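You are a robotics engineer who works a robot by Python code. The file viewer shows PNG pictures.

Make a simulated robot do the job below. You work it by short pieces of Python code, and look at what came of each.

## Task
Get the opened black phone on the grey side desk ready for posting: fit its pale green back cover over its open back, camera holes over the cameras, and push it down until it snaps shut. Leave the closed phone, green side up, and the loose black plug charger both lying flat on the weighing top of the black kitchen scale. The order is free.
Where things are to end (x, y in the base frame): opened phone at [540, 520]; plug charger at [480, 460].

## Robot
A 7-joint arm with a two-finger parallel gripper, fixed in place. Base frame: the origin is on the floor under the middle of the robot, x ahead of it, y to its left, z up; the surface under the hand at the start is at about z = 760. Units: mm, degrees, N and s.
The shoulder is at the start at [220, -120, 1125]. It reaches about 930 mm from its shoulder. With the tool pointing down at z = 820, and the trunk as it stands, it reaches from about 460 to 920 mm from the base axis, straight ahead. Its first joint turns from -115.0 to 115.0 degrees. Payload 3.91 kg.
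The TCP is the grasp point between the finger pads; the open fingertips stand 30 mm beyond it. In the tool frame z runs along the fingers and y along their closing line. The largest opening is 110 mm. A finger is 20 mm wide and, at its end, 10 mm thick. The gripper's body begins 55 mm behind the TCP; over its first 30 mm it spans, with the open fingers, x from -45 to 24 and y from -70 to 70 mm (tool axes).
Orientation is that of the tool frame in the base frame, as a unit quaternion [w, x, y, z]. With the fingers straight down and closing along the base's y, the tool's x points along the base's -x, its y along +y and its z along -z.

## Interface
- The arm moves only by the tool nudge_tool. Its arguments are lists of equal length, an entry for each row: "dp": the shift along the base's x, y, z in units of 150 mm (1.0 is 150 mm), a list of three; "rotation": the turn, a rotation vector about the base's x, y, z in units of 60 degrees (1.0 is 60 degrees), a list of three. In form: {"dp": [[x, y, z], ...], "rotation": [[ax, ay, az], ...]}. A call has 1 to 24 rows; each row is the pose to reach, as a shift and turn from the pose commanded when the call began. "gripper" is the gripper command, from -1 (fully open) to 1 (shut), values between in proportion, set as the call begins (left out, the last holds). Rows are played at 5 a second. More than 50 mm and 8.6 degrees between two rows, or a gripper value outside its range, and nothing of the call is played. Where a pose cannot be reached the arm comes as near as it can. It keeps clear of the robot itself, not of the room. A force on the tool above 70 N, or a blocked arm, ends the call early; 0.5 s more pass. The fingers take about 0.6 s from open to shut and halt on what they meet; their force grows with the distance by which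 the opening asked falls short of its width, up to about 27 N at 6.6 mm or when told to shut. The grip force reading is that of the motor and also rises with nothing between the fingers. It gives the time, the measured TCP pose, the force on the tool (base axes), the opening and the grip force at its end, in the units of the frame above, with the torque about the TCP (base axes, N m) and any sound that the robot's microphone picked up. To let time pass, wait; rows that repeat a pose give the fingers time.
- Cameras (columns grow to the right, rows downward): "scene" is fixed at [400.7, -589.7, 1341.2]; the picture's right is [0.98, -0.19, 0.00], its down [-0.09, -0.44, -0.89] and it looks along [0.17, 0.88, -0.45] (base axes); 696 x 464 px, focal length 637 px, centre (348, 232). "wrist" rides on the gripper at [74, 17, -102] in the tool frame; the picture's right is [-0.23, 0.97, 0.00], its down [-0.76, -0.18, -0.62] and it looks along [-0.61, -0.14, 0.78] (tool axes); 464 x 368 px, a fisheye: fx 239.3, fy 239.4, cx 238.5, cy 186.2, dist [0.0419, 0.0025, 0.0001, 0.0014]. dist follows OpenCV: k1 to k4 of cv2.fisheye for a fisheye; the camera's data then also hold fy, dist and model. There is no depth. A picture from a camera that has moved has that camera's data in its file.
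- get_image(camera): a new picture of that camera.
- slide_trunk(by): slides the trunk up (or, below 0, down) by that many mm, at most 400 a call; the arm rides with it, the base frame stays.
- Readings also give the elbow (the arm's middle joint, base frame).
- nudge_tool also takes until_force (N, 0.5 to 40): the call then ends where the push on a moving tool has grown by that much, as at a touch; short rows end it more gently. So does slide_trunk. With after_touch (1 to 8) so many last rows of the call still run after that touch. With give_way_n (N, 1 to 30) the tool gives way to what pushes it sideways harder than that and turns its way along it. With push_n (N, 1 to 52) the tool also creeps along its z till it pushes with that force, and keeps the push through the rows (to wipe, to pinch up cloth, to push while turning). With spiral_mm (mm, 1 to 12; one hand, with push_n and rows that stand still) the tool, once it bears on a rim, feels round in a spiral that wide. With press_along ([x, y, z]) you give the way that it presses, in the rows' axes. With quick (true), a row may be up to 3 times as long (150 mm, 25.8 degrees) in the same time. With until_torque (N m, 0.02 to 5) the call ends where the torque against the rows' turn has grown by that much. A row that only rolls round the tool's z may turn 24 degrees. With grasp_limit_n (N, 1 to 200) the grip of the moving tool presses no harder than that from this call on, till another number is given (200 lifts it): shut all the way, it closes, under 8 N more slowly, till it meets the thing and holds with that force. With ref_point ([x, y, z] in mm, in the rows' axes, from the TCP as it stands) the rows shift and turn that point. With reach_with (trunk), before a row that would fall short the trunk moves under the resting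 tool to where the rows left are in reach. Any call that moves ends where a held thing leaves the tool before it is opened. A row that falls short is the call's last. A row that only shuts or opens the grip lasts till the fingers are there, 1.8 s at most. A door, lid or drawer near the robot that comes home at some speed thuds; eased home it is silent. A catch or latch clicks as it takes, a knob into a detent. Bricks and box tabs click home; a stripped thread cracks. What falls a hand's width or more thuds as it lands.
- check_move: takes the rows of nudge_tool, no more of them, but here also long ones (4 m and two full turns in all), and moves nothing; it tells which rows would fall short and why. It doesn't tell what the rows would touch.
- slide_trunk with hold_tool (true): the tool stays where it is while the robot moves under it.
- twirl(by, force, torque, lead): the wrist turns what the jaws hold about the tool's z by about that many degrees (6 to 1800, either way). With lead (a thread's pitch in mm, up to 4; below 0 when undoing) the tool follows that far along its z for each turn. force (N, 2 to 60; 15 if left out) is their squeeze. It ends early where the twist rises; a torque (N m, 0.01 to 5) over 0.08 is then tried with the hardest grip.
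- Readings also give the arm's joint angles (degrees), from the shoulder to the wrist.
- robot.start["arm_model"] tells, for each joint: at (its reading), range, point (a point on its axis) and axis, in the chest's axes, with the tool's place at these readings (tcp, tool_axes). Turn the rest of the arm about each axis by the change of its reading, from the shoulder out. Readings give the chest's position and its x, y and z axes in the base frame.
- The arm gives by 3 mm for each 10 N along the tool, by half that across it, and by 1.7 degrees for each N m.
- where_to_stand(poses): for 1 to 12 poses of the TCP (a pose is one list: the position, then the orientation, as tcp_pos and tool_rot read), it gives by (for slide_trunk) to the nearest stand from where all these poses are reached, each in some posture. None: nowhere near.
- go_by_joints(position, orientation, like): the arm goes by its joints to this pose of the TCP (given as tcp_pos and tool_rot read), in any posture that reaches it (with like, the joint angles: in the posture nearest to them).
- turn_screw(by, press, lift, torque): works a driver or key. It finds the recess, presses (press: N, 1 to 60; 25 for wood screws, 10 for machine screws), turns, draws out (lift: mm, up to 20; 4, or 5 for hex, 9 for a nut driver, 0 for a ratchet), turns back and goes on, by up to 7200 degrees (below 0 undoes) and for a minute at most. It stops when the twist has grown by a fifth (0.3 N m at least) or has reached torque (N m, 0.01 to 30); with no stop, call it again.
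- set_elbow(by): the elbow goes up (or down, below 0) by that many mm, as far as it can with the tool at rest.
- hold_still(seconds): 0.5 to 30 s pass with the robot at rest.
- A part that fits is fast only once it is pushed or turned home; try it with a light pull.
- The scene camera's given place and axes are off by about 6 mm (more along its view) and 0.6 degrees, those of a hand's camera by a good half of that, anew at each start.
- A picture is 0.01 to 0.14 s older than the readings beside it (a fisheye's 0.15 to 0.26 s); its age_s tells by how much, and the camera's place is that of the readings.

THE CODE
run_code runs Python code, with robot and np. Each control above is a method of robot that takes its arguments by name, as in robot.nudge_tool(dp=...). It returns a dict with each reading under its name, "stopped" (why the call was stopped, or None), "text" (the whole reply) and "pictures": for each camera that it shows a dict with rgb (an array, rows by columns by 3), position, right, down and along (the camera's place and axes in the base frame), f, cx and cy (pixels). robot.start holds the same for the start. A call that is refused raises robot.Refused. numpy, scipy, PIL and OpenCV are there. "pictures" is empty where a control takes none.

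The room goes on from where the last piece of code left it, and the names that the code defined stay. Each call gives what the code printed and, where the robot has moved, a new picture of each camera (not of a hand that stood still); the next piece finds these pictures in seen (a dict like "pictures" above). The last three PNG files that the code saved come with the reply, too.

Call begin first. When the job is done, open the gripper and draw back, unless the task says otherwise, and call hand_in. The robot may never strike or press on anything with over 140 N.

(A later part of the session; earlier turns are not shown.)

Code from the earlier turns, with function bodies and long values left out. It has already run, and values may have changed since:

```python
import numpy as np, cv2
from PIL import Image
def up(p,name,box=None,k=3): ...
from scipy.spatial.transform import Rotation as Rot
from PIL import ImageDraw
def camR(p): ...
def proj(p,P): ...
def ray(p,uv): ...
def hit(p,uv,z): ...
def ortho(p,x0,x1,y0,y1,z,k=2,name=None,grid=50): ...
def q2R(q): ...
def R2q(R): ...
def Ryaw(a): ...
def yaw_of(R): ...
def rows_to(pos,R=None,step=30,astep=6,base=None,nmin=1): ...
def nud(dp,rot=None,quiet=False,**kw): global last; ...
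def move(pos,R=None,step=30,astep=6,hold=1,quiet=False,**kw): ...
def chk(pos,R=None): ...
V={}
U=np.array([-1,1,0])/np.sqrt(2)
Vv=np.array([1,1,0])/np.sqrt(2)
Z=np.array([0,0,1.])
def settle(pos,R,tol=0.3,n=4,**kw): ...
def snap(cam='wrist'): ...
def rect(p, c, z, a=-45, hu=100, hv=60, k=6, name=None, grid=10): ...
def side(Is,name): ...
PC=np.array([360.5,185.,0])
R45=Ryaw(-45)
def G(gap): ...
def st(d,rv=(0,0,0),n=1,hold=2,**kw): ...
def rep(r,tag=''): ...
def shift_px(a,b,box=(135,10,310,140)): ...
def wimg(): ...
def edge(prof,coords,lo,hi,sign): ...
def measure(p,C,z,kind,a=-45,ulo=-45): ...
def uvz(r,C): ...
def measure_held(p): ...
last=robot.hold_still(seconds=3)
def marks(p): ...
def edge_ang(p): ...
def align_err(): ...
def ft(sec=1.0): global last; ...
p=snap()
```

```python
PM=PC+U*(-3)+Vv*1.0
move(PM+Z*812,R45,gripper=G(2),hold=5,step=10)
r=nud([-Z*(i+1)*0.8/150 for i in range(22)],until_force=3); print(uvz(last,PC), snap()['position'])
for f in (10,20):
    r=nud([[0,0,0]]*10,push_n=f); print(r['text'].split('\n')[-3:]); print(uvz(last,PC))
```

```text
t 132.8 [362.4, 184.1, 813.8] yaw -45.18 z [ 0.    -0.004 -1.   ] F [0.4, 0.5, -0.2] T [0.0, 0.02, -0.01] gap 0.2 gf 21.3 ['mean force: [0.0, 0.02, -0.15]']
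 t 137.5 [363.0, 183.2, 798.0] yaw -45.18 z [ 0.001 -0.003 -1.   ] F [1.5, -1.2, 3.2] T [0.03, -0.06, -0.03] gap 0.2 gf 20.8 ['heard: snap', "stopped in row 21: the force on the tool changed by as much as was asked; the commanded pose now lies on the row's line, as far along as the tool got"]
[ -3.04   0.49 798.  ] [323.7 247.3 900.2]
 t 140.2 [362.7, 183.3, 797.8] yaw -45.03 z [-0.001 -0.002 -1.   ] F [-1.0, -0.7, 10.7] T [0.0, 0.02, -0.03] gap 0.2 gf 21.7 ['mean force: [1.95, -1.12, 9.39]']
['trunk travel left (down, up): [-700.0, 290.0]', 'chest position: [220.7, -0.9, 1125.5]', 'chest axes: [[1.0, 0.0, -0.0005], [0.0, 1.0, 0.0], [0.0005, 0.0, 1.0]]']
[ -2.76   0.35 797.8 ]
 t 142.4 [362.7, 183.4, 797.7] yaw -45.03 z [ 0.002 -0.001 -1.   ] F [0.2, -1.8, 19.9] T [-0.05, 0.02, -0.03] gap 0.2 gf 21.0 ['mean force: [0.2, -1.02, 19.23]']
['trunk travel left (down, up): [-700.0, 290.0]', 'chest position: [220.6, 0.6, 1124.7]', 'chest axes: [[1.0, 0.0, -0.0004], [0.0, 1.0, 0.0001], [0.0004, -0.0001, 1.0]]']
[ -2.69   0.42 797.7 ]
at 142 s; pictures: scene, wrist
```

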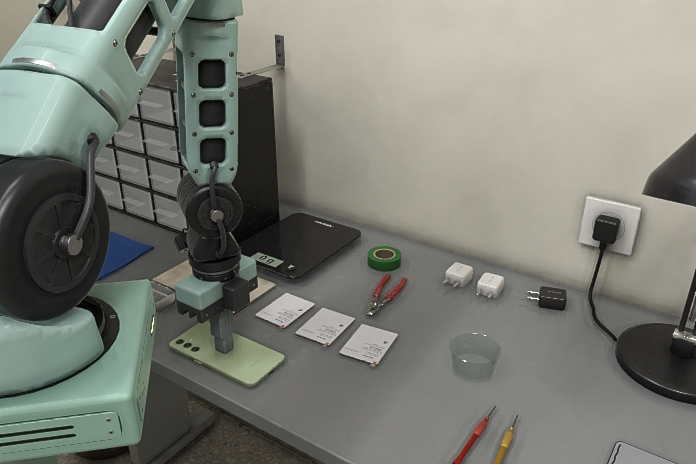

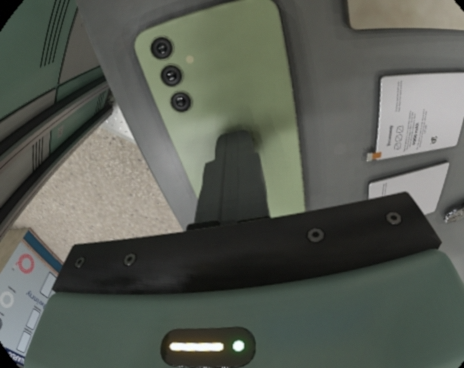

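```python
st(Z*16,n=3)
for (u,v) in [(60,13),(-64,1)]:
    move(PC+U*u+Vv*v+Z*807,R45,step=15,quiet=True)
    r=nud([-Z*(i+1)*0.7/150 for i in range(20)],until_force=3); print(uvz(last,PC))
    r=nud([[0,0,0]]*10,push_n=22); print(uvz(last,PC))
    st(Z*17,n=3)
move(PC+U*15+Vv*1+Z*835,R45,gripper=G(98),step=15,hold=3)
p=snap(); print(measure(p,PC,768,'c'))
rect(p,PC,768,name='a.png')
up(snap('scene'),'b.png',(150,290,330,410),7)
```

```text
t 143.5 [361.5, 183.7, 807.8] yaw -45.03 z [ 0.    -0.004 -1.   ] F [0.4, 0.4, -0.1] T [0.01, 0.02, 0.03] gap 0.2 gf 21.2 ['mean force: [-0.36, 0.08, 0.27]']
 t 149.0 [327.2, 236.5, 798.2] yaw -45.18 z [ 0.007  0.001 -1.   ] F [-1.6, -1.0, 1.5] T [-0.02, 0.06, 0.01] gap 0.2 gf 20.7 ["stopped in row 15: the force on the tool changed by as much as was asked; the commanded pose now lies on the row's line, as far along as the tool got"]
[ 59.96  12.87 798.2 ]
 t 151.1 [327.3, 236.4, 797.8] yaw -45.03 z [ 0.008  0.003 -1.   ] F [-1.7, 0.0, 21.6] T [-0.01, 0.04, 0.01] gap 0.2 gf 21.4 ['mean force: [-1.29, -0.27, 19.85]']
[ 59.82  12.87 797.8 ]
 t 152.5 [328.4, 237.4, 807.5] yaw -45.18 z [ 0.01   0.002 -1.   ] F [-1.0, 0.4, 0.4] T [0.03, 0.0, 0.03] gap 0.2 gf 21.6 ['mean force: [0.27, -0.24, -0.01]']
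 t 158.4 [407.7, 139.4, 798.6] yaw -45.28 z [-0.001  0.003 -1.   ] F [0.1, 0.1, 0.9] T [0.01, -0.01, 0.01] gap 0.2 gf 21.3 ["stopped in row 14: the force on the tool changed by as much as was asked; the commanded pose now lies on the row's line, as far along as the tool got"]
[-65.62   1.13 798.6 ]
 t 160.5 [407.1, 140.8, 797.6] yaw -45.28 z [-0.003 -0.001 -1.   ] F [0.9, -1.9, 23.2] T [-0.03, -0.01, -0.01] gap 0.2 gf 20.7 ['mean force: [0.46, -1.92, 20.69]']
[-64.21   1.7  797.6 ]
 t 161.6 [406.1, 140.5, 807.1] yaw -45.28 z [-0.004 -0.    -1.   ] F [-0.1, 0.1, -0.3] T [0.0, 0.01, -0.01] gap 0.2 gf 21.0 ['mean force: [0.17, 0.25, 0.26]']
 t 163.5 [352.7, 196.2, 835.6] yaw -44.77 z [ 0.001 -0.003 -1.   ] F [0.8, 0.3, 0.4] T [-0.02, -0.01, 0.0] gap 98.4 gf 0.0 ['mean force: [-0.41, 0.02, 0.0]']
{'L': -37.94, 'R': 38.88, 'aL': -0.23, 'aR': -0.1, 'top': 81.33, 'cu': 52.7, 'cv': -23.6, 'pitch': 16.15}
at 165 s; pictures: scene, wrist, a.png, b.png
```

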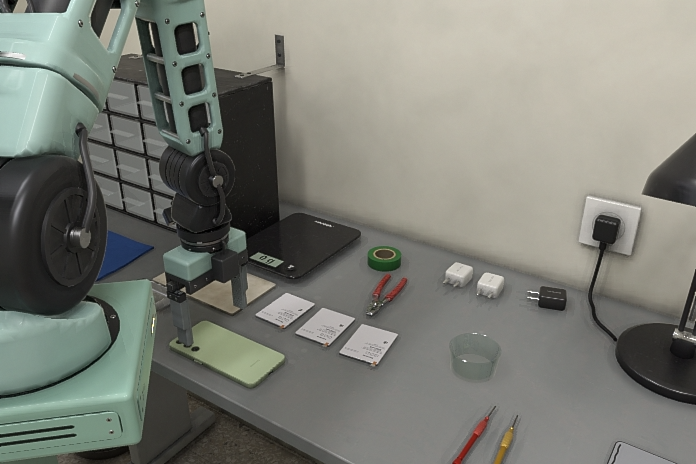

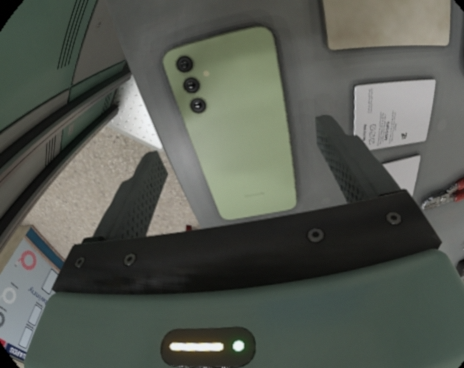

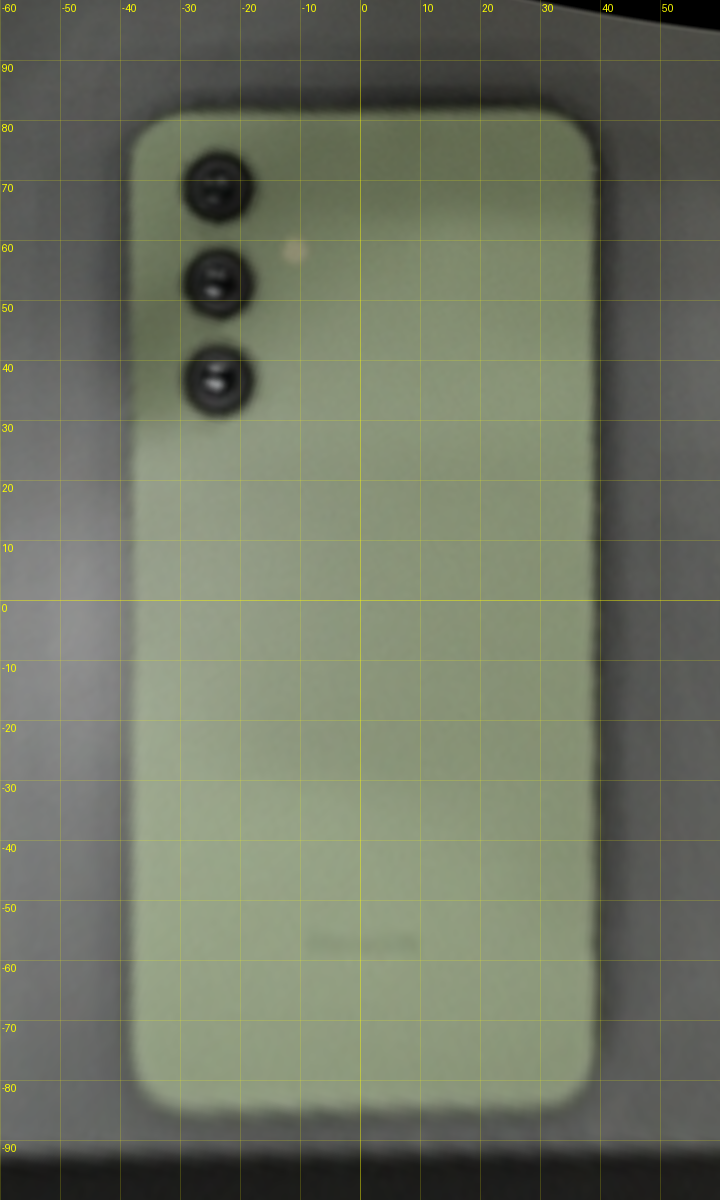

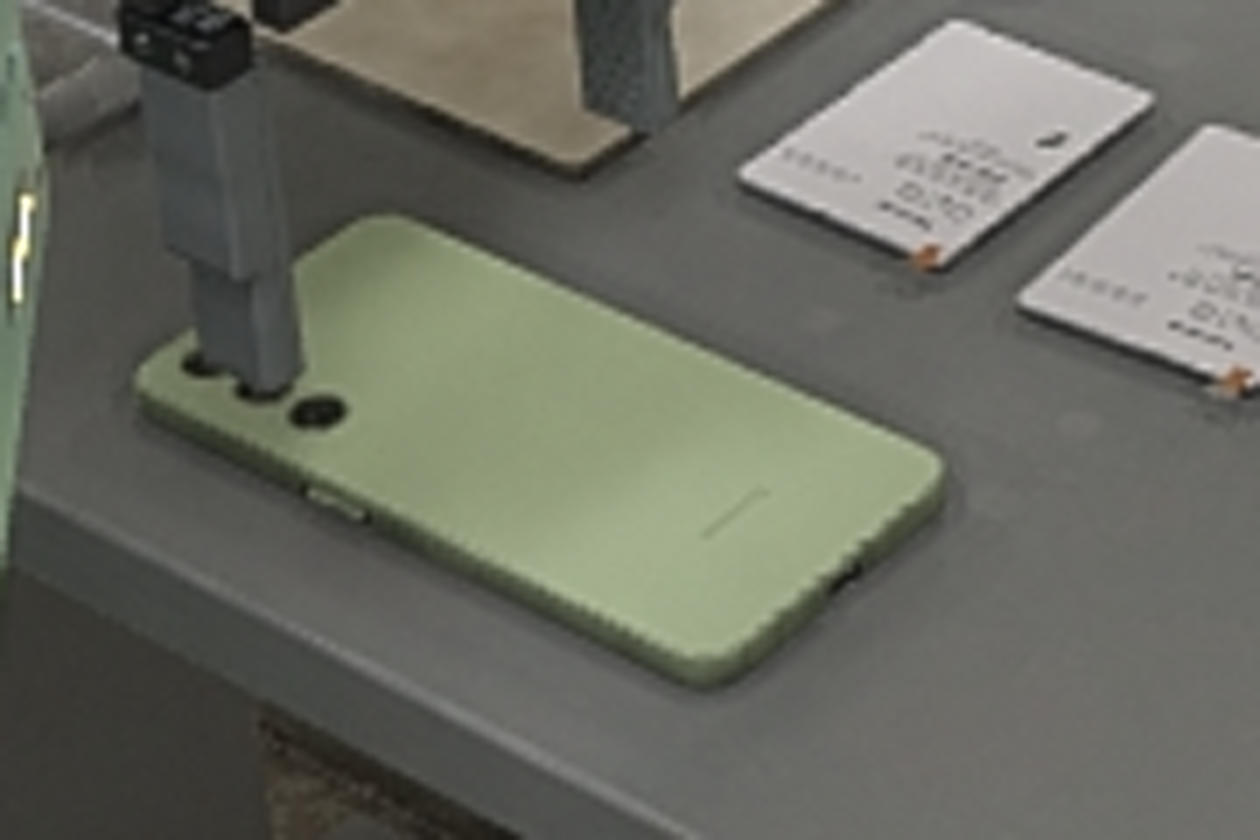

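```python
SH=np.array([220.,-120,0])
def leanR(yaw,dirv,ang):
    # tip of the tool swung by ang toward horizontal direction dirv
    d=np.array([dirv[0],dirv[1],0.]); d/=np.linalg.norm(d)
    ax=np.cross([0,0,-1.],d)
    return Rot.from_rotvec(ax*np.radians(ang))*Ryaw(yaw)
def wts(P,R): return robot.where_to_stand(poses=[[float(x) for x in P]+[float(x) for x in R2q(R)]])['text']
d=np.array([540,520,0])-SH; d/=np.linalg.norm(d)
for s_ in (0,5,10,15,20,30):
    P=np.array([540,520,810])-d*s_; print(s_,np.round(P),wts(P,R45))
for a in (1,2,3,5,8): print('lean',a,wts([540,520,810],leanR(-45,d,a)))
dc=np.array([895,215,0])-SH
for a in (5,10,15,20,25): print('charger lean',a,wts([895,215,791],leanR(-25,dc,a)))
```

```text
0 [540. 520. 810.] by: None
5 [538. 516. 810.] by: None
10 [536. 511. 810.] by: None
15 [533. 507. 810.] by: None
20 [531. 502. 810.] by: None
30 [527. 493. 810.] by: -100.0
lean 1 by: None
lean 2 by: None
lean 3 by: None
lean 5 by: None
lean 8 by: -100.0
charger lean 5 by: None
charger lean 10 by: None
charger lean 15 by: None
charger lean 20 by: -100.0
charger lean 25 by: -100.0
at 165 s; pictures: scene, wrist
```

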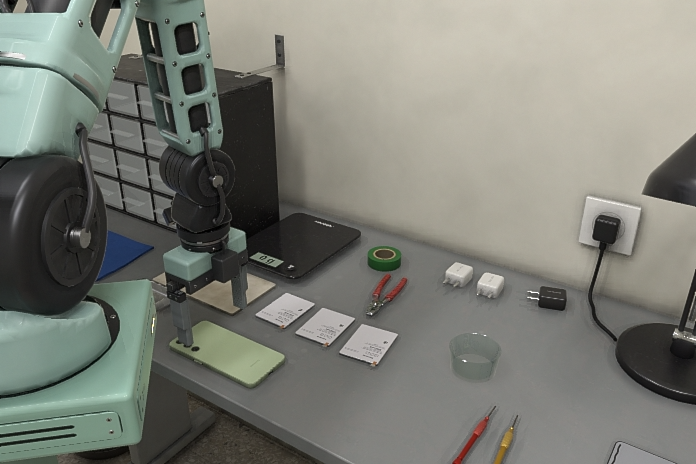

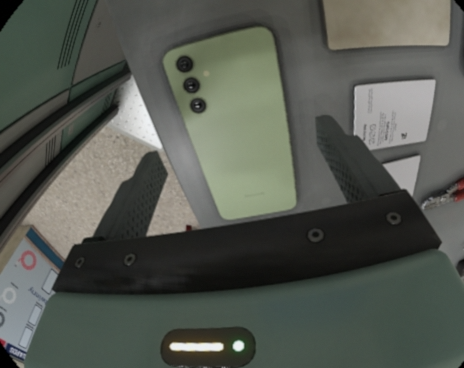

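```python
move([420,250,990],Ryaw(0),step=30,gripper=-1)
r=robot.slide_trunk(by=-100); last=r; rep(r); print(r['chest position'],r['elbow'])
chk([470,400,900],Ryaw(45))
r=move([470,400,900],Ryaw(45),step=20); print(r['joint angles'],r['elbow'],r['chest position'])
V['s1']=snap()
ortho(V['s1'],330,690,300,660,778,3,'a.png',20)
```

```text
t 167.0 [420.3, 247.7, 990.7] yaw -0.23 z [-0.008  0.    -1.   ] F [0.4, 0.4, -0.2] T [0.03, 0.01, 0.0] gap 110.0 gf 0.0 []
 t 168.8 [418.9, 250.3, 892.2] yaw -0.34 z [-0.006  0.    -1.   ] F [-0.6, 0.8, -0.2] T [-0.02, -0.03, 0.0] gap 110.0 gf 0.0 []
[220.7, -0.4, 1025.7] [293.1, 64.8, 1352.0]
every row is in reach
 t 170.7 [470.4, 398.0, 899.9] yaw 45.39 z [-0.001 -0.003 -1.   ] F [0.2, 1.0, -0.1] T [0.0, 0.01, -0.01] gap 110.0 gf 0.1 []
[-64.2, 42.3, 0.4, 85.6, -0.5, 52.2, 19.4] [342.8, 134.4, 1283.3] [220.8, -0.3, 1025.7]
at 171 s; pictures: scene, wrist, a.png
```

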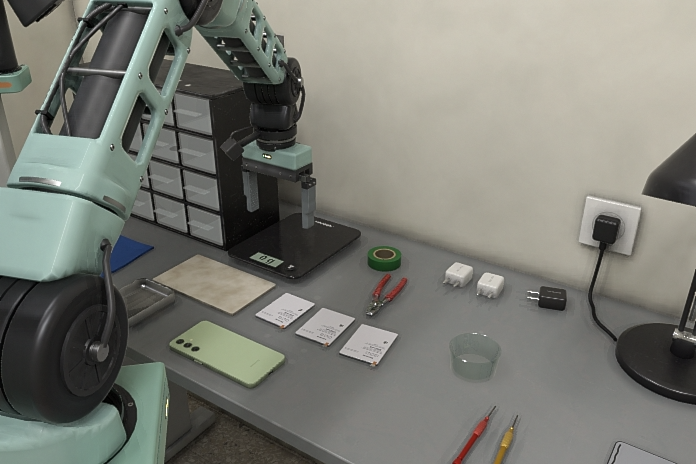

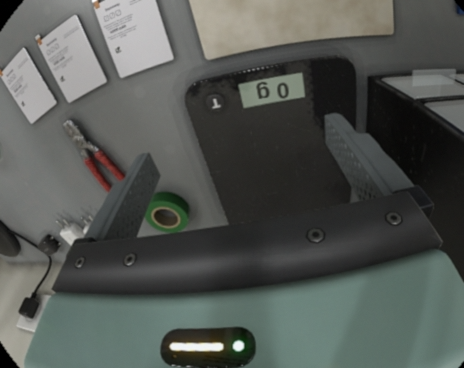

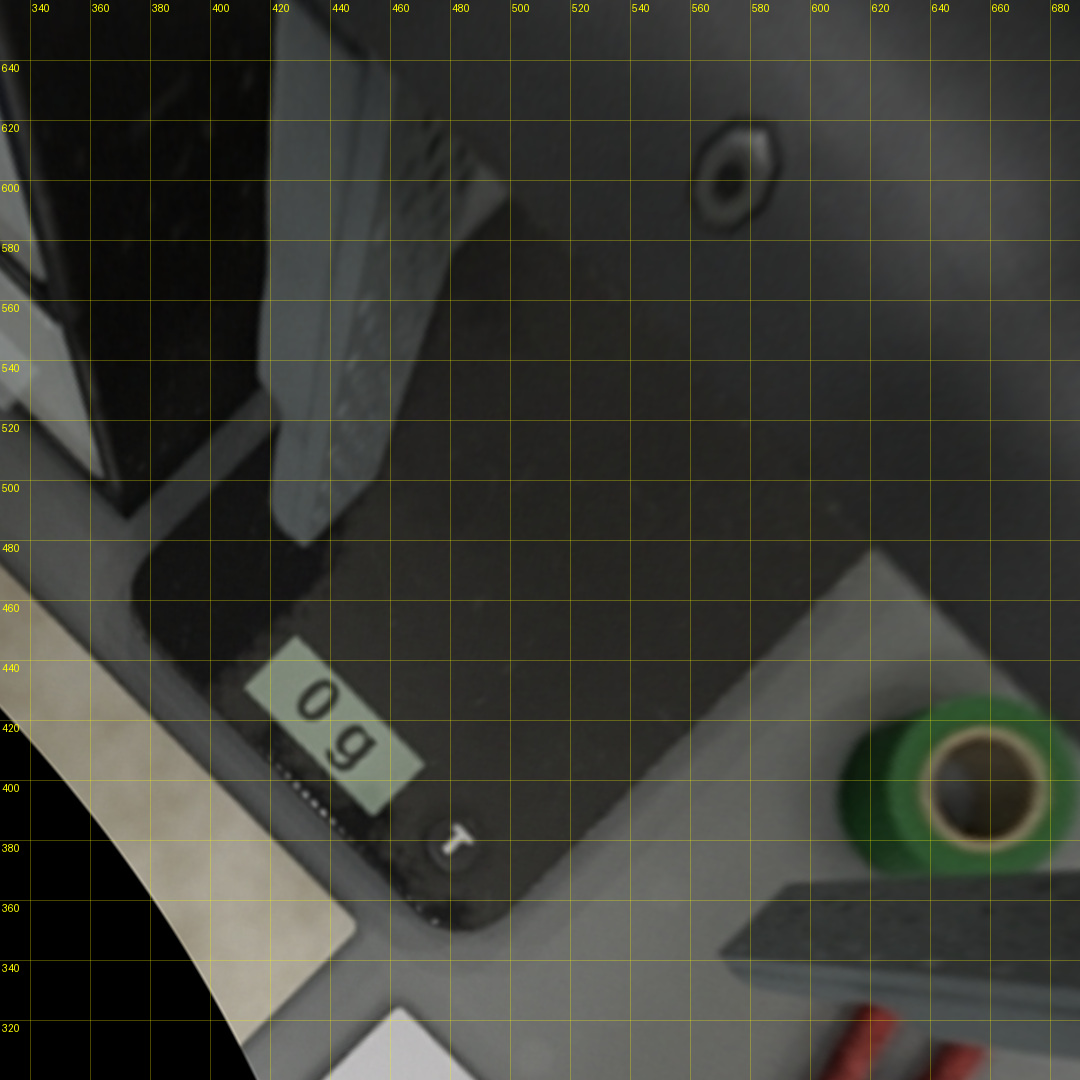

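```python
Rv=leanR(25,dc,15)
chk([740,190,900],Rv)
r=move([740,190,900],Rv,step=20); print(r['joint angles'],r['elbow'],r['chest position'])
V['h1']=snap()
up(V['h1'],'a.png',None,3)
ortho(V['h1'],800,1000,120,320,783,5,'b.png',20)
```

```text
every row is in reach
 t 175.3 [740.5, 190.7, 896.8] yaw 25.15 z [ 0.235  0.121 -0.964] F [-0.3, 0.1, -0.1] T [0.01, -0.03, 0.0] gap 110.0 gf 0.0 []
[-33.7, 39.9, -3.7, 92.3, 2.3, 32.5, 4.4] [450.4, 31.0, 1295.8] [221.0, -0.5, 1025.6]
at 176 s; pictures: scene, wrist, a.png, b.png
```

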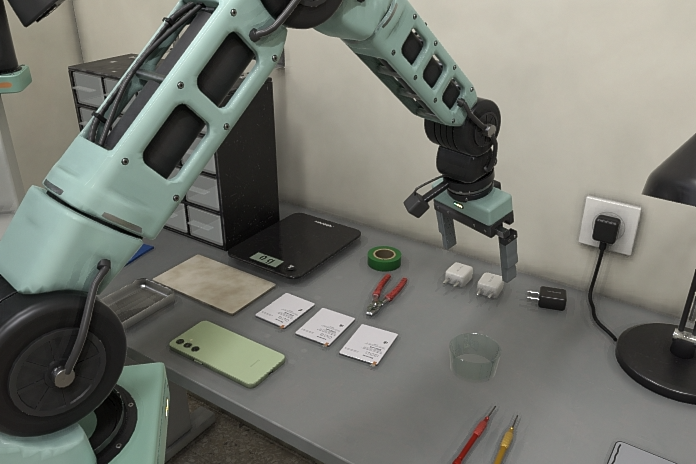

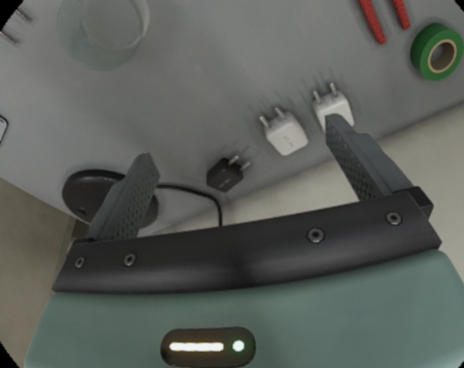

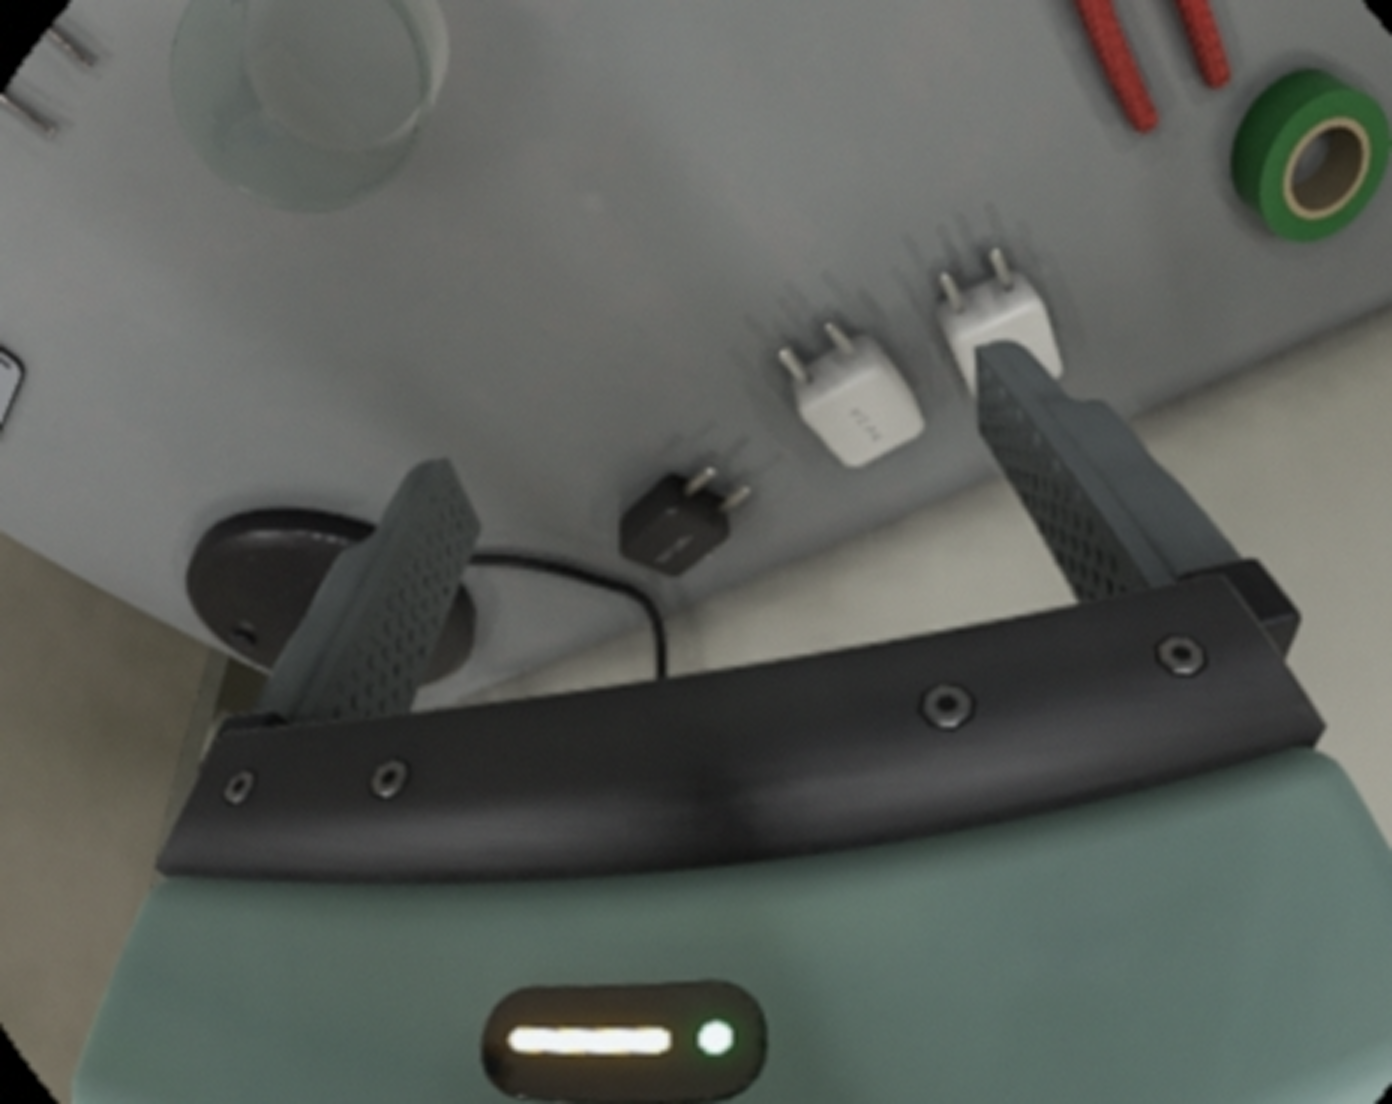

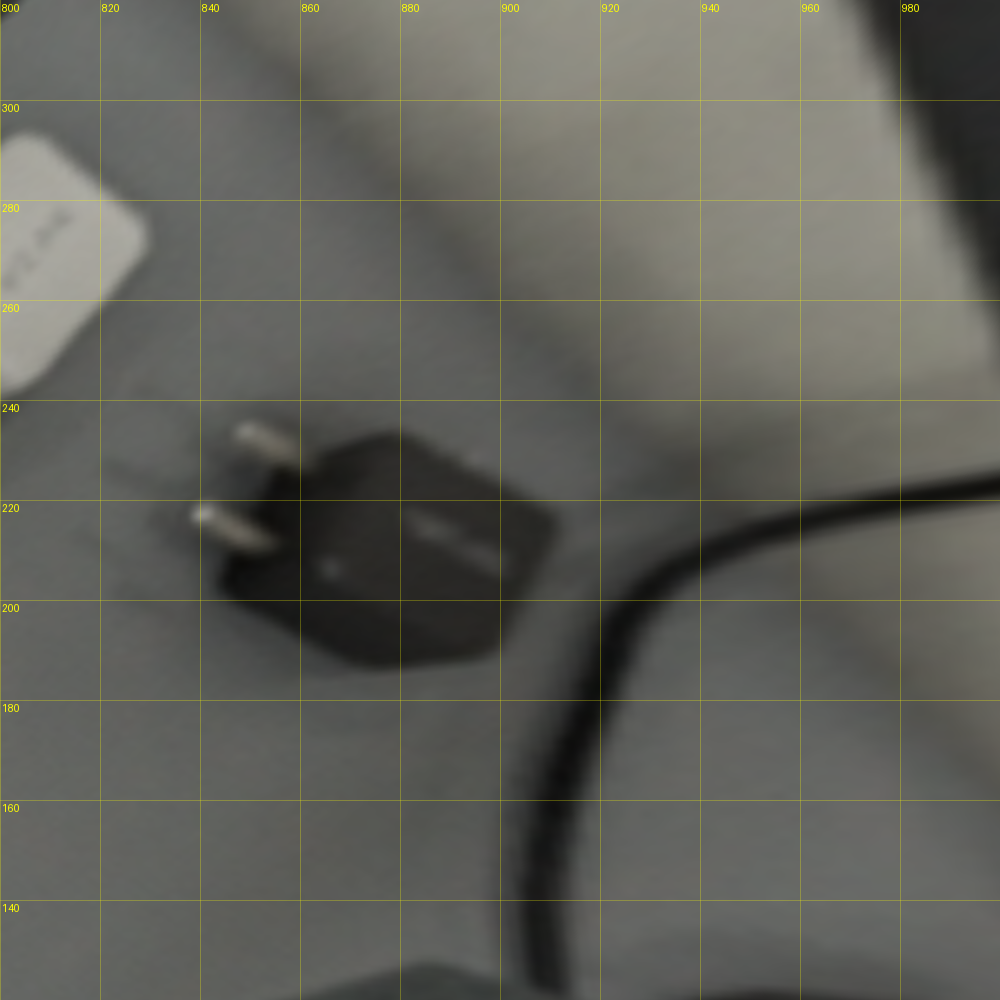

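```python
RG=Ryaw(-44.9)
PG=PC+U*(-8.5)+Vv*0.6
chk(PG+Z*870,RG)
r=move(PG+Z*870,RG,step=30,gripper=G(96)); print(r['joint angles'],r['elbow'],r['chest position'])
r=move(PG+Z*808,RG,step=15); print(uvz(last,PC))
print(measure(snap(),PC,768,'c'))
r=nud([-Z*(i+1)*1.0/150 for i in range(24)],until_force=2.5); print(uvz(last,PC))
p=snap(); print(measure(p,PC,768,'c',ulo=-35))
up(snap('scene'),'b.png',(150,290,330,410),7)
```

```text
every row is in reach
 t 179.0 [365.6, 180.9, 871.1] yaw -45.18 z [-0.003 -0.007 -1.   ] F [0.3, 0.3, 0.3] T [-0.01, -0.03, -0.01] gap 96.1 gf 0.1 []
[-86.1, 21.6, -24.8, 136.7, 20.7, 25.5, 89.0] [249.2, 51.6, 1367.9] [220.9, 0.5, 1024.5]
 t 180.6 [368.1, 179.8, 807.8] yaw -45.13 z [-0.004  0.002 -1.   ] F [-0.3, -0.3, 0.2] T [-0.01, 0.0, 0.04] gap 96.1 gf 0.1 []
[ -9.05   1.7  807.8 ]
{'L': -38.44, 'R': 39.28, 'aL': -0.56, 'aR': -0.02, 'top': 80.74, 'cu': 51.75, 'cv': -24.15, 'pitch': 16.3}
 t 185.7 [367.5, 178.2, 790.6] yaw -45.13 z [-0.004  0.002 -1.   ] F [1.3, -0.6, 0.0] T [-0.02, 0.0, 0.0] gap 96.1 gf 0.1 ["stopped in row 21: the force on the tool changed by as much as was asked; the commanded pose now lies on the row's line, as far along as the tool got"]
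[ -9.76   0.14 790.6 ]
{'L': -37.57, 'R': 39.08, 'aL': -0.42, 'aR': 0.07, 'top': 81.92, 'cu': 53.35, 'cv': -23.45, 'pitch': 16.08}
at 187 s; pictures: scene, wrist, b.png
```

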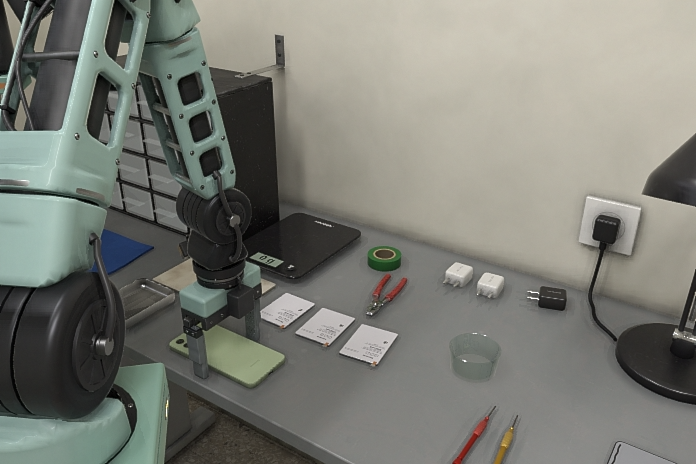

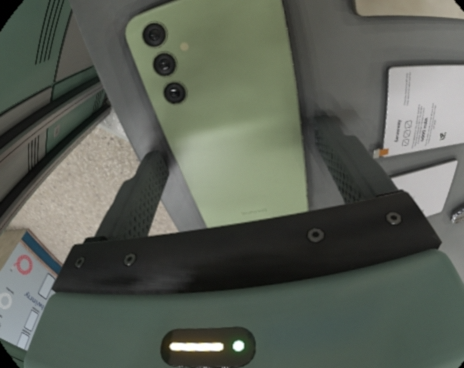

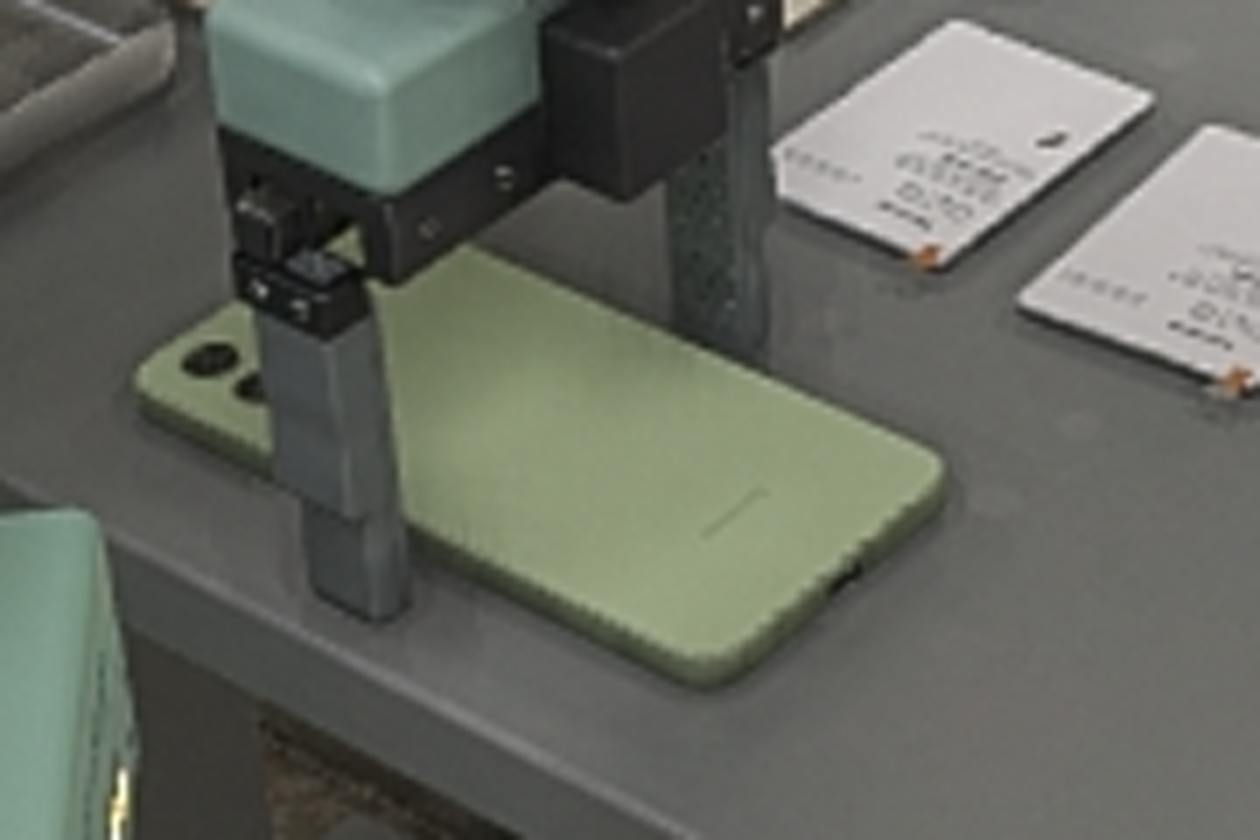

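```python
nud([[0,0,0]]*5,gripper=G(83))
nud([[0,0,0]]*7,gripper=G(70))
post=snap(); grasp_r=dict(last)
def measure_held(p):
    q=dict(post); q['rgb']=p['rgb']; m=measure(q,PC,768,'c',ulo=-35); m.pop('top'); return m
print(measure_held(post))
st(Z*5,n=5); ft()
print(measure_held(snap()))
last=robot.hold_still(seconds=4); rep(last)
print(measure_held(snap()))
up(snap('scene'),'b.png',(150,290,330,410),7)
```

```text
t 187.6 [367.0, 175.8, 789.5] yaw -44.56 z [-0.004  0.002 -1.   ] F [0.0, 0.6, 0.8] T [-0.03, 0.01, 0.01] gap 82.9 gf 0.1 ['mean force: [0.5, -0.29, 4.21]', 'stops so far: 1, the hardest at 113 N', 'stopped in row 1: the force on the tool passed its limit at 113 N (the readings are from after the stop); the commanded pose is now the measured one']
 t 190.0 [366.9, 176.0, 789.0] yaw -44.56 z [-0.005  0.004 -1.   ] F [0.1, 0.2, -1.3] T [0.01, 0.04, -0.04] gap 76.8 gf 26.6 ['mean force: [-0.12, -0.2, 0.26]', 'stops so far: 1, the hardest at 113 N']
{'L': -39.75, 'R': 39.01, 'aL': -0.14, 'aR': -0.1, 'cu': 52.55, 'cv': -25.1, 'pitch': 16.45}
 t 192.0 [367.6, 177.3, 797.0] yaw -44.56 z [-0.006  0.002 -1.   ] F [-0.1, 0.0, -2.3] T [-0.01, 0.0, 0.0] gap 76.8 gf 26.8 ['mean force: [0.06, -0.22, -1.2]', 'stops so far: 1, the hardest at 113 N']
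F uvz [-0.15 -0.11 -1.77] T uvz [ 0.005 -0.009  0.   ] contact u,v mm None [-10.39  -0.35 797.  ] 76.8
{'L': -39.76, 'R': 39.01, 'aL': -0.09, 'aR': -0.06, 'cu': 52.55, 'cv': -25.1, 'pitch': 16.45}
 t 198.6 [367.6, 177.4, 797.0] yaw -44.56 z [-0.005  0.004 -1.   ] F [-0.9, -0.2, -1.9] T [0.0, 0.0, 0.01] gap 76.8 gf 27.1 ['mean force: [0.02, -0.03, -1.95]', 'stops so far: 1, the hardest at 113 N']
{'L': -39.72, 'R': 39.02, 'aL': -0.14, 'aR': -0.07, 'cu': 52.55, 'cv': -25.1, 'pitch': 16.45}
at 200 s; hardest force stop 113 N; pictures: scene, wrist, b.png
```

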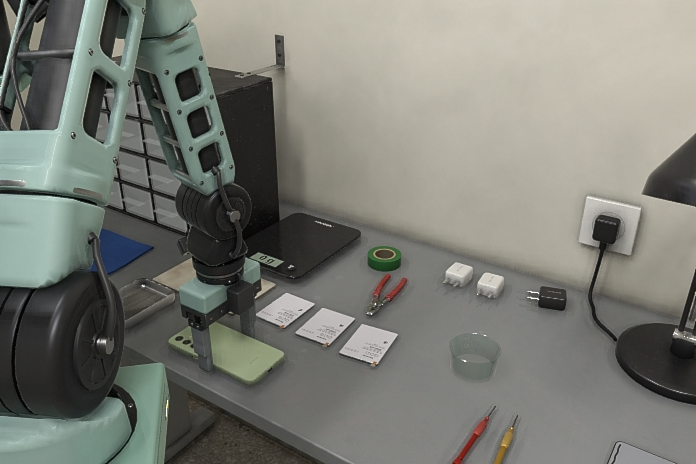

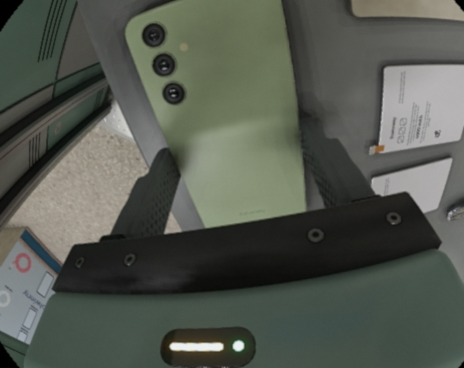

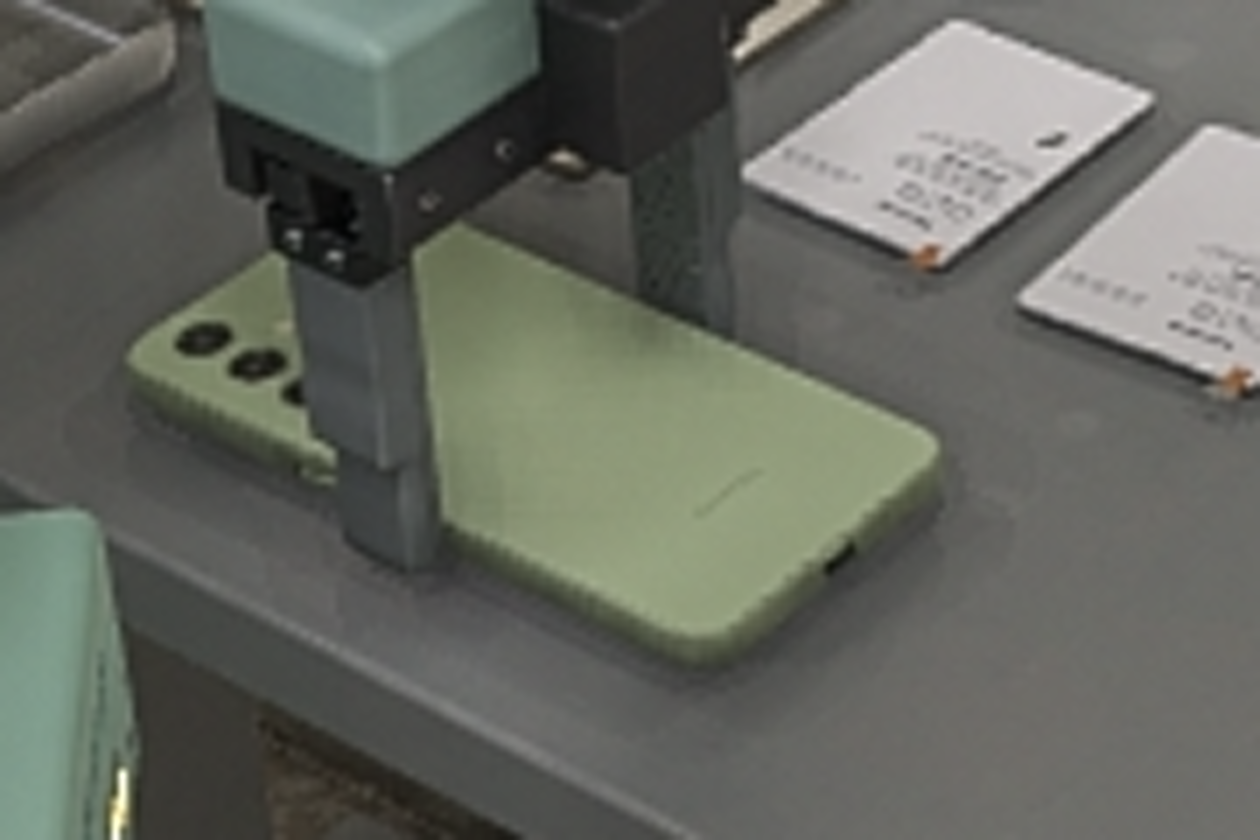

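```python
st(Z*45,n=8)
move([470,290,845],Ryaw(0),step=12,astep=5); print(measure_held(snap()))
move([480,300,845],Ryaw(70),step=12,astep=5)
R135=Ryaw(135)
move([480,310,845],R135,step=12,astep=5); print(measure_held(snap()),last['joint angles'])
def UV(u,v,z): return U*u+Vv*v+Z*z
chk(UV(-10,712,835),R135); chk(UV(-10,712,805),R135); chk(UV(-10,720,805),R135); chk(UV(-10,728,805),R135)
```

```text
t 201.6 [366.6, 176.5, 842.5] yaw -44.56 z [-0.005  0.004 -1.   ] F [-0.1, 0.7, -1.4] T [0.0, -0.01, -0.01] gap 76.8 gf 26.2 ['mean force: [0.38, 0.09, -1.72]', 'stops so far: 1, the hardest at 113 N']
 t 204.6 [471.7, 289.5, 841.6] yaw -0.34 z [ 0.006 -0.    -1.   ] F [-0.8, 0.3, -2.7] T [-0.04, 0.02, -0.01] gap 76.8 gf 26.8 ['stops so far: 1, the hardest at 113 N']
{'L': -38.63, 'R': 39.07, 'aL': -1.5, 'aR': -1.1, 'cu': 52.7, 'cv': -25.1, 'pitch': 16.45}
 t 208.6 [479.7, 301.3, 847.8] yaw 70.21 z [-0.    -0.003 -1.   ] F [-0.2, -0.4, -2.1] T [0.03, -0.02, -0.04] gap 76.8 gf 26.3 ['stops so far: 1, the hardest at 113 N']
 t 211.6 [480.9, 310.2, 844.0] yaw 135.08 z [-0.001 -0.002 -1.   ] F [-0.1, 0.3, -1.9] T [0.01, 0.0, -0.01] gap 76.8 gf 26.7 ['stops so far: 1, the hardest at 113 N']
{'L': -39.75, 'R': 39.35, 'aL': -0.03, 'aR': -1.38, 'cu': 52.55, 'cv': -24.8, 'pitch': 16.45} [-40.4, 41.7, 25.1, 104.3, -26.2, 39.9, -54.9]
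every row is in reach
every row is in reach
every row is in reach
every row is in reach
at 212 s; pictures: scene, wrist
```

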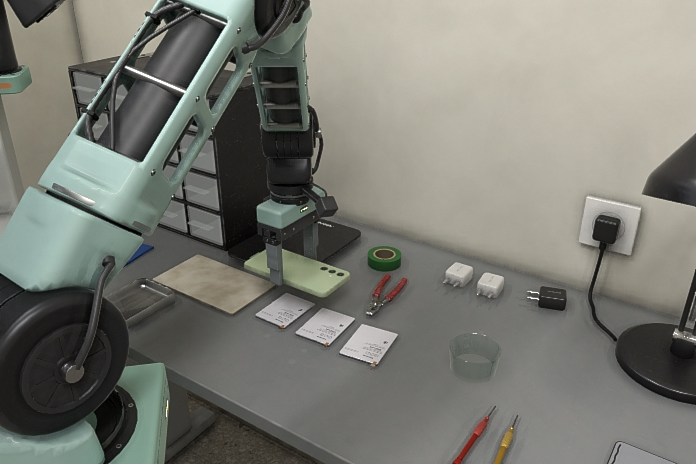

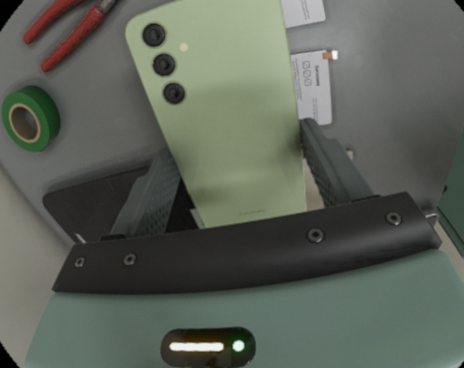

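```python
for v in (734,740,745,750): print(v,end=' '); chk(UV(-10,v,805),R135)
move(UV(-30,640,840),R135,step=12)
p=snap()
def rectUV(p,u0,u1,v0,v1,z,k=4,name=None,grid=20):
    # picture: right = -U, up = +V
    us=u1-np.arange(0,(u1-u0)*k)/k; vs=v1-np.arange(0,(v1-v0)*k)/k
    UU,VV=np.meshgrid(us,vs); P=UU[...,None]*U+VV[...,None]*Vv+z*Z
    uv=proj(p,P).astype(np.float32); im=cv2.remap(np.ascontiguousarray(p['rgb']),uv[...,0],uv[...,1],cv2.INTER_CUBIC)
    im=(255*(im/255.)**0.7).astype(np.uint8)
    I=Image.fromarray(im); d=ImageDraw.Draw(I,'RGBA')
    for u in range(int(np.ceil(u0/grid)*grid),u1,grid): d.line([((u1-u)*k,0),((u1-u)*k,I.size[1])],fill=(255,255,0,50)); d.text(((u1-u)*k+2,2),str(u),fill=(255,255,0,255))
    for v in range(int(np.ceil(v0/grid)*grid),v1,grid): d.line([(0,(v1-v)*k),(I.size[0],(v1-v)*k)],fill=(255,255,0,50)); d.text((2,(v1-v)*k+2),str(v),fill=(255,255,0,255))
    if name: I.save(name)
    return I
rectUV(p,-140,120,560,860,778,name='a.png')
```

```text
734 every row is in reach
740 every row is in reach
745 every row is in reach
750 every row is in reach
 t 214.8 [472.1, 430.4, 840.4] yaw 135.08 z [ 0.     0.006 -1.   ] F [0.6, 0.2, -1.7] T [-0.01, 0.0, 0.0] gap 76.8 gf 26.7 ['stops so far: 1, the hardest at 113 N']
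at 215 s; pictures: scene, wrist, a.png
```

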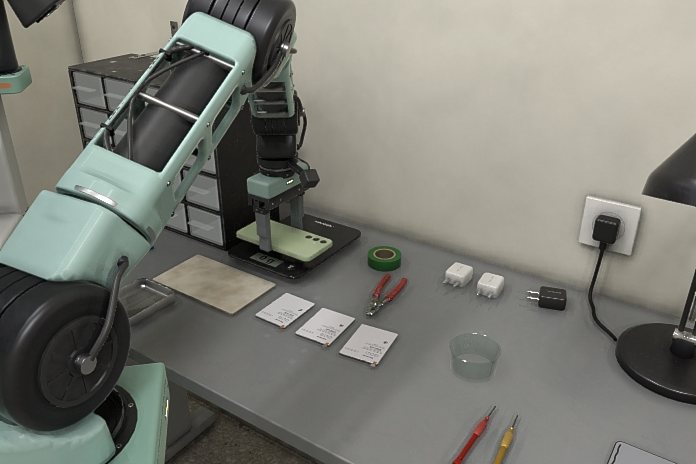

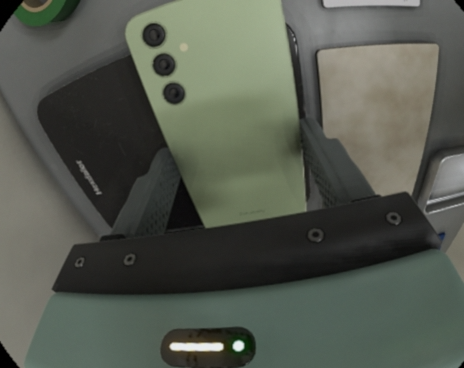

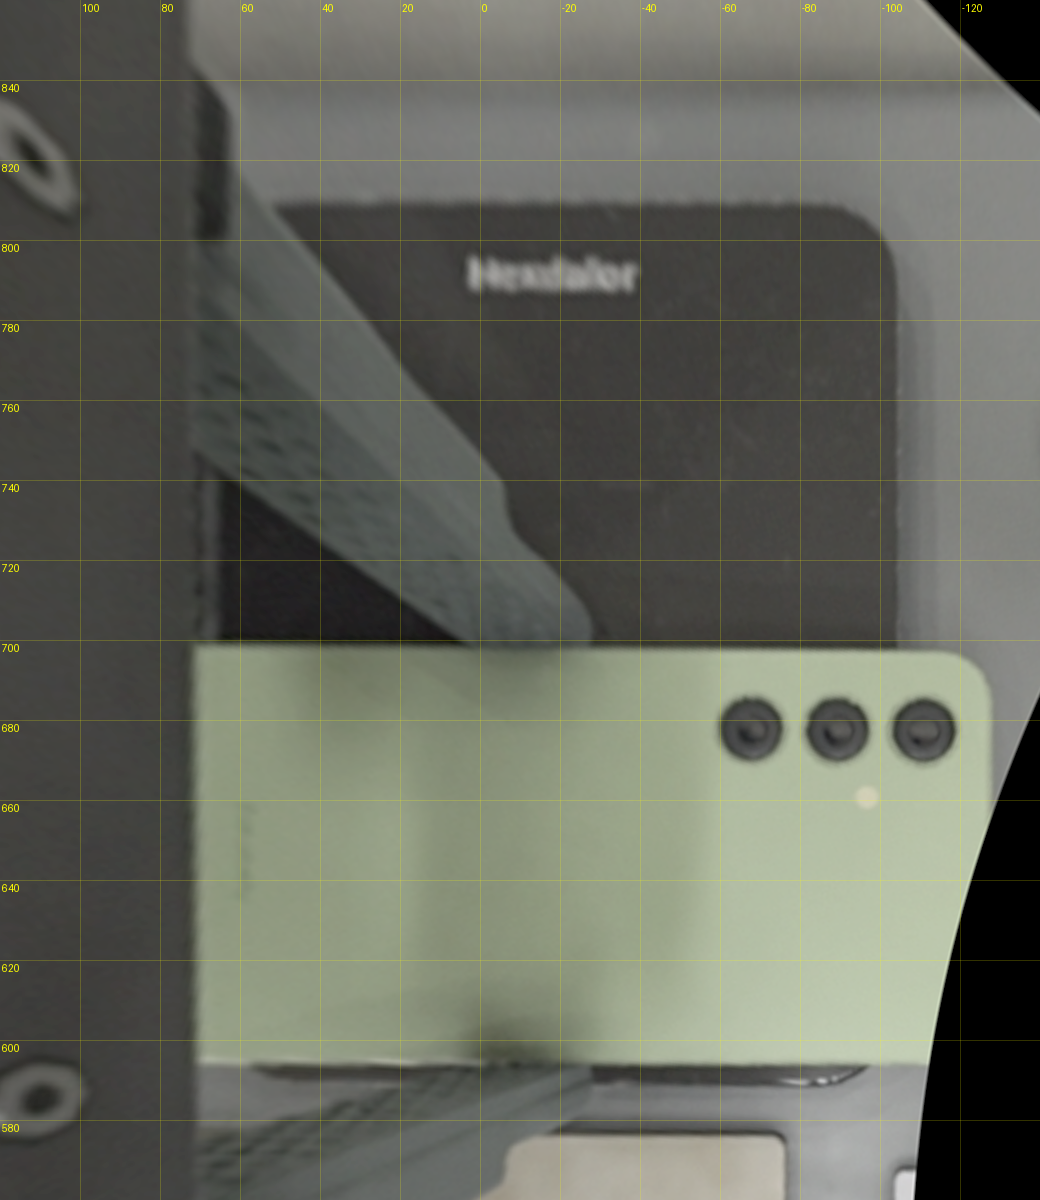

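```python
move(UV(-10,715,830),R135,step=10); print(last['joint angles'],uvz(last,0*U))
st(Vv*18,n=6,until_force=6); print(last['joint angles'],uvz(last,0*U))
st(Vv*12,n=6,until_force=6); print(last['joint angles'],uvz(last,0*U),last['chest position'])
print(measure_held(snap()))
up(snap('scene'),'b.png',(200,140,400,290),6)
```

```text
t 217.6 [515.2, 499.3, 828.2] yaw 135.08 z [-0.003 -0.003 -1.   ] F [0.1, 0.0, -3.1] T [-0.02, -0.02, 0.0] gap 76.8 gf 26.7 ['stops so far: 1, the hardest at 113 N']
[-55.0, 68.0, 25.1, 49.6, -25.2, 66.9, -59.6] [-11.24 717.36 828.2 ]
 t 219.4 [526.6, 511.8, 828.8] yaw 135.08 z [-0.001 -0.002 -1.   ] F [0.3, 0.1, -1.7] T [0.03, 0.01, -0.02] gap 76.8 gf 26.5 ['mean force: [-0.45, 0.18, -1.59]', 'stops so far: 1, the hardest at 113 N']
[-56.3, 72.1, 25.1, 40.0, -25.1, 71.6, -62.1] [-10.47 734.26 828.8 ]
 t 221.2 [534.2, 520.2, 828.3] yaw 135.08 z [-0.003 -0.003 -1.   ] F [0.0, 0.1, -1.7] T [0.0, 0.01, 0.04] gap 76.8 gf 27.1 ['mean force: [0.1, 0.19, -1.94]', 'stops so far: 1, the hardest at 113 N']
[-57.6, 75.8, 25.1, 31.5, -25.0, 75.7, -64.2] [ -9.9  745.57 828.3 ] [221.2, 1.0, 1024.4]
{'L': -39.73, 'R': 38.53, 'aL': -0.25, 'aR': 0.25, 'cu': 52.6, 'cv': -24.8, 'pitch': 16.52}
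at 222 s; pictures: scene, wrist, b.png
```

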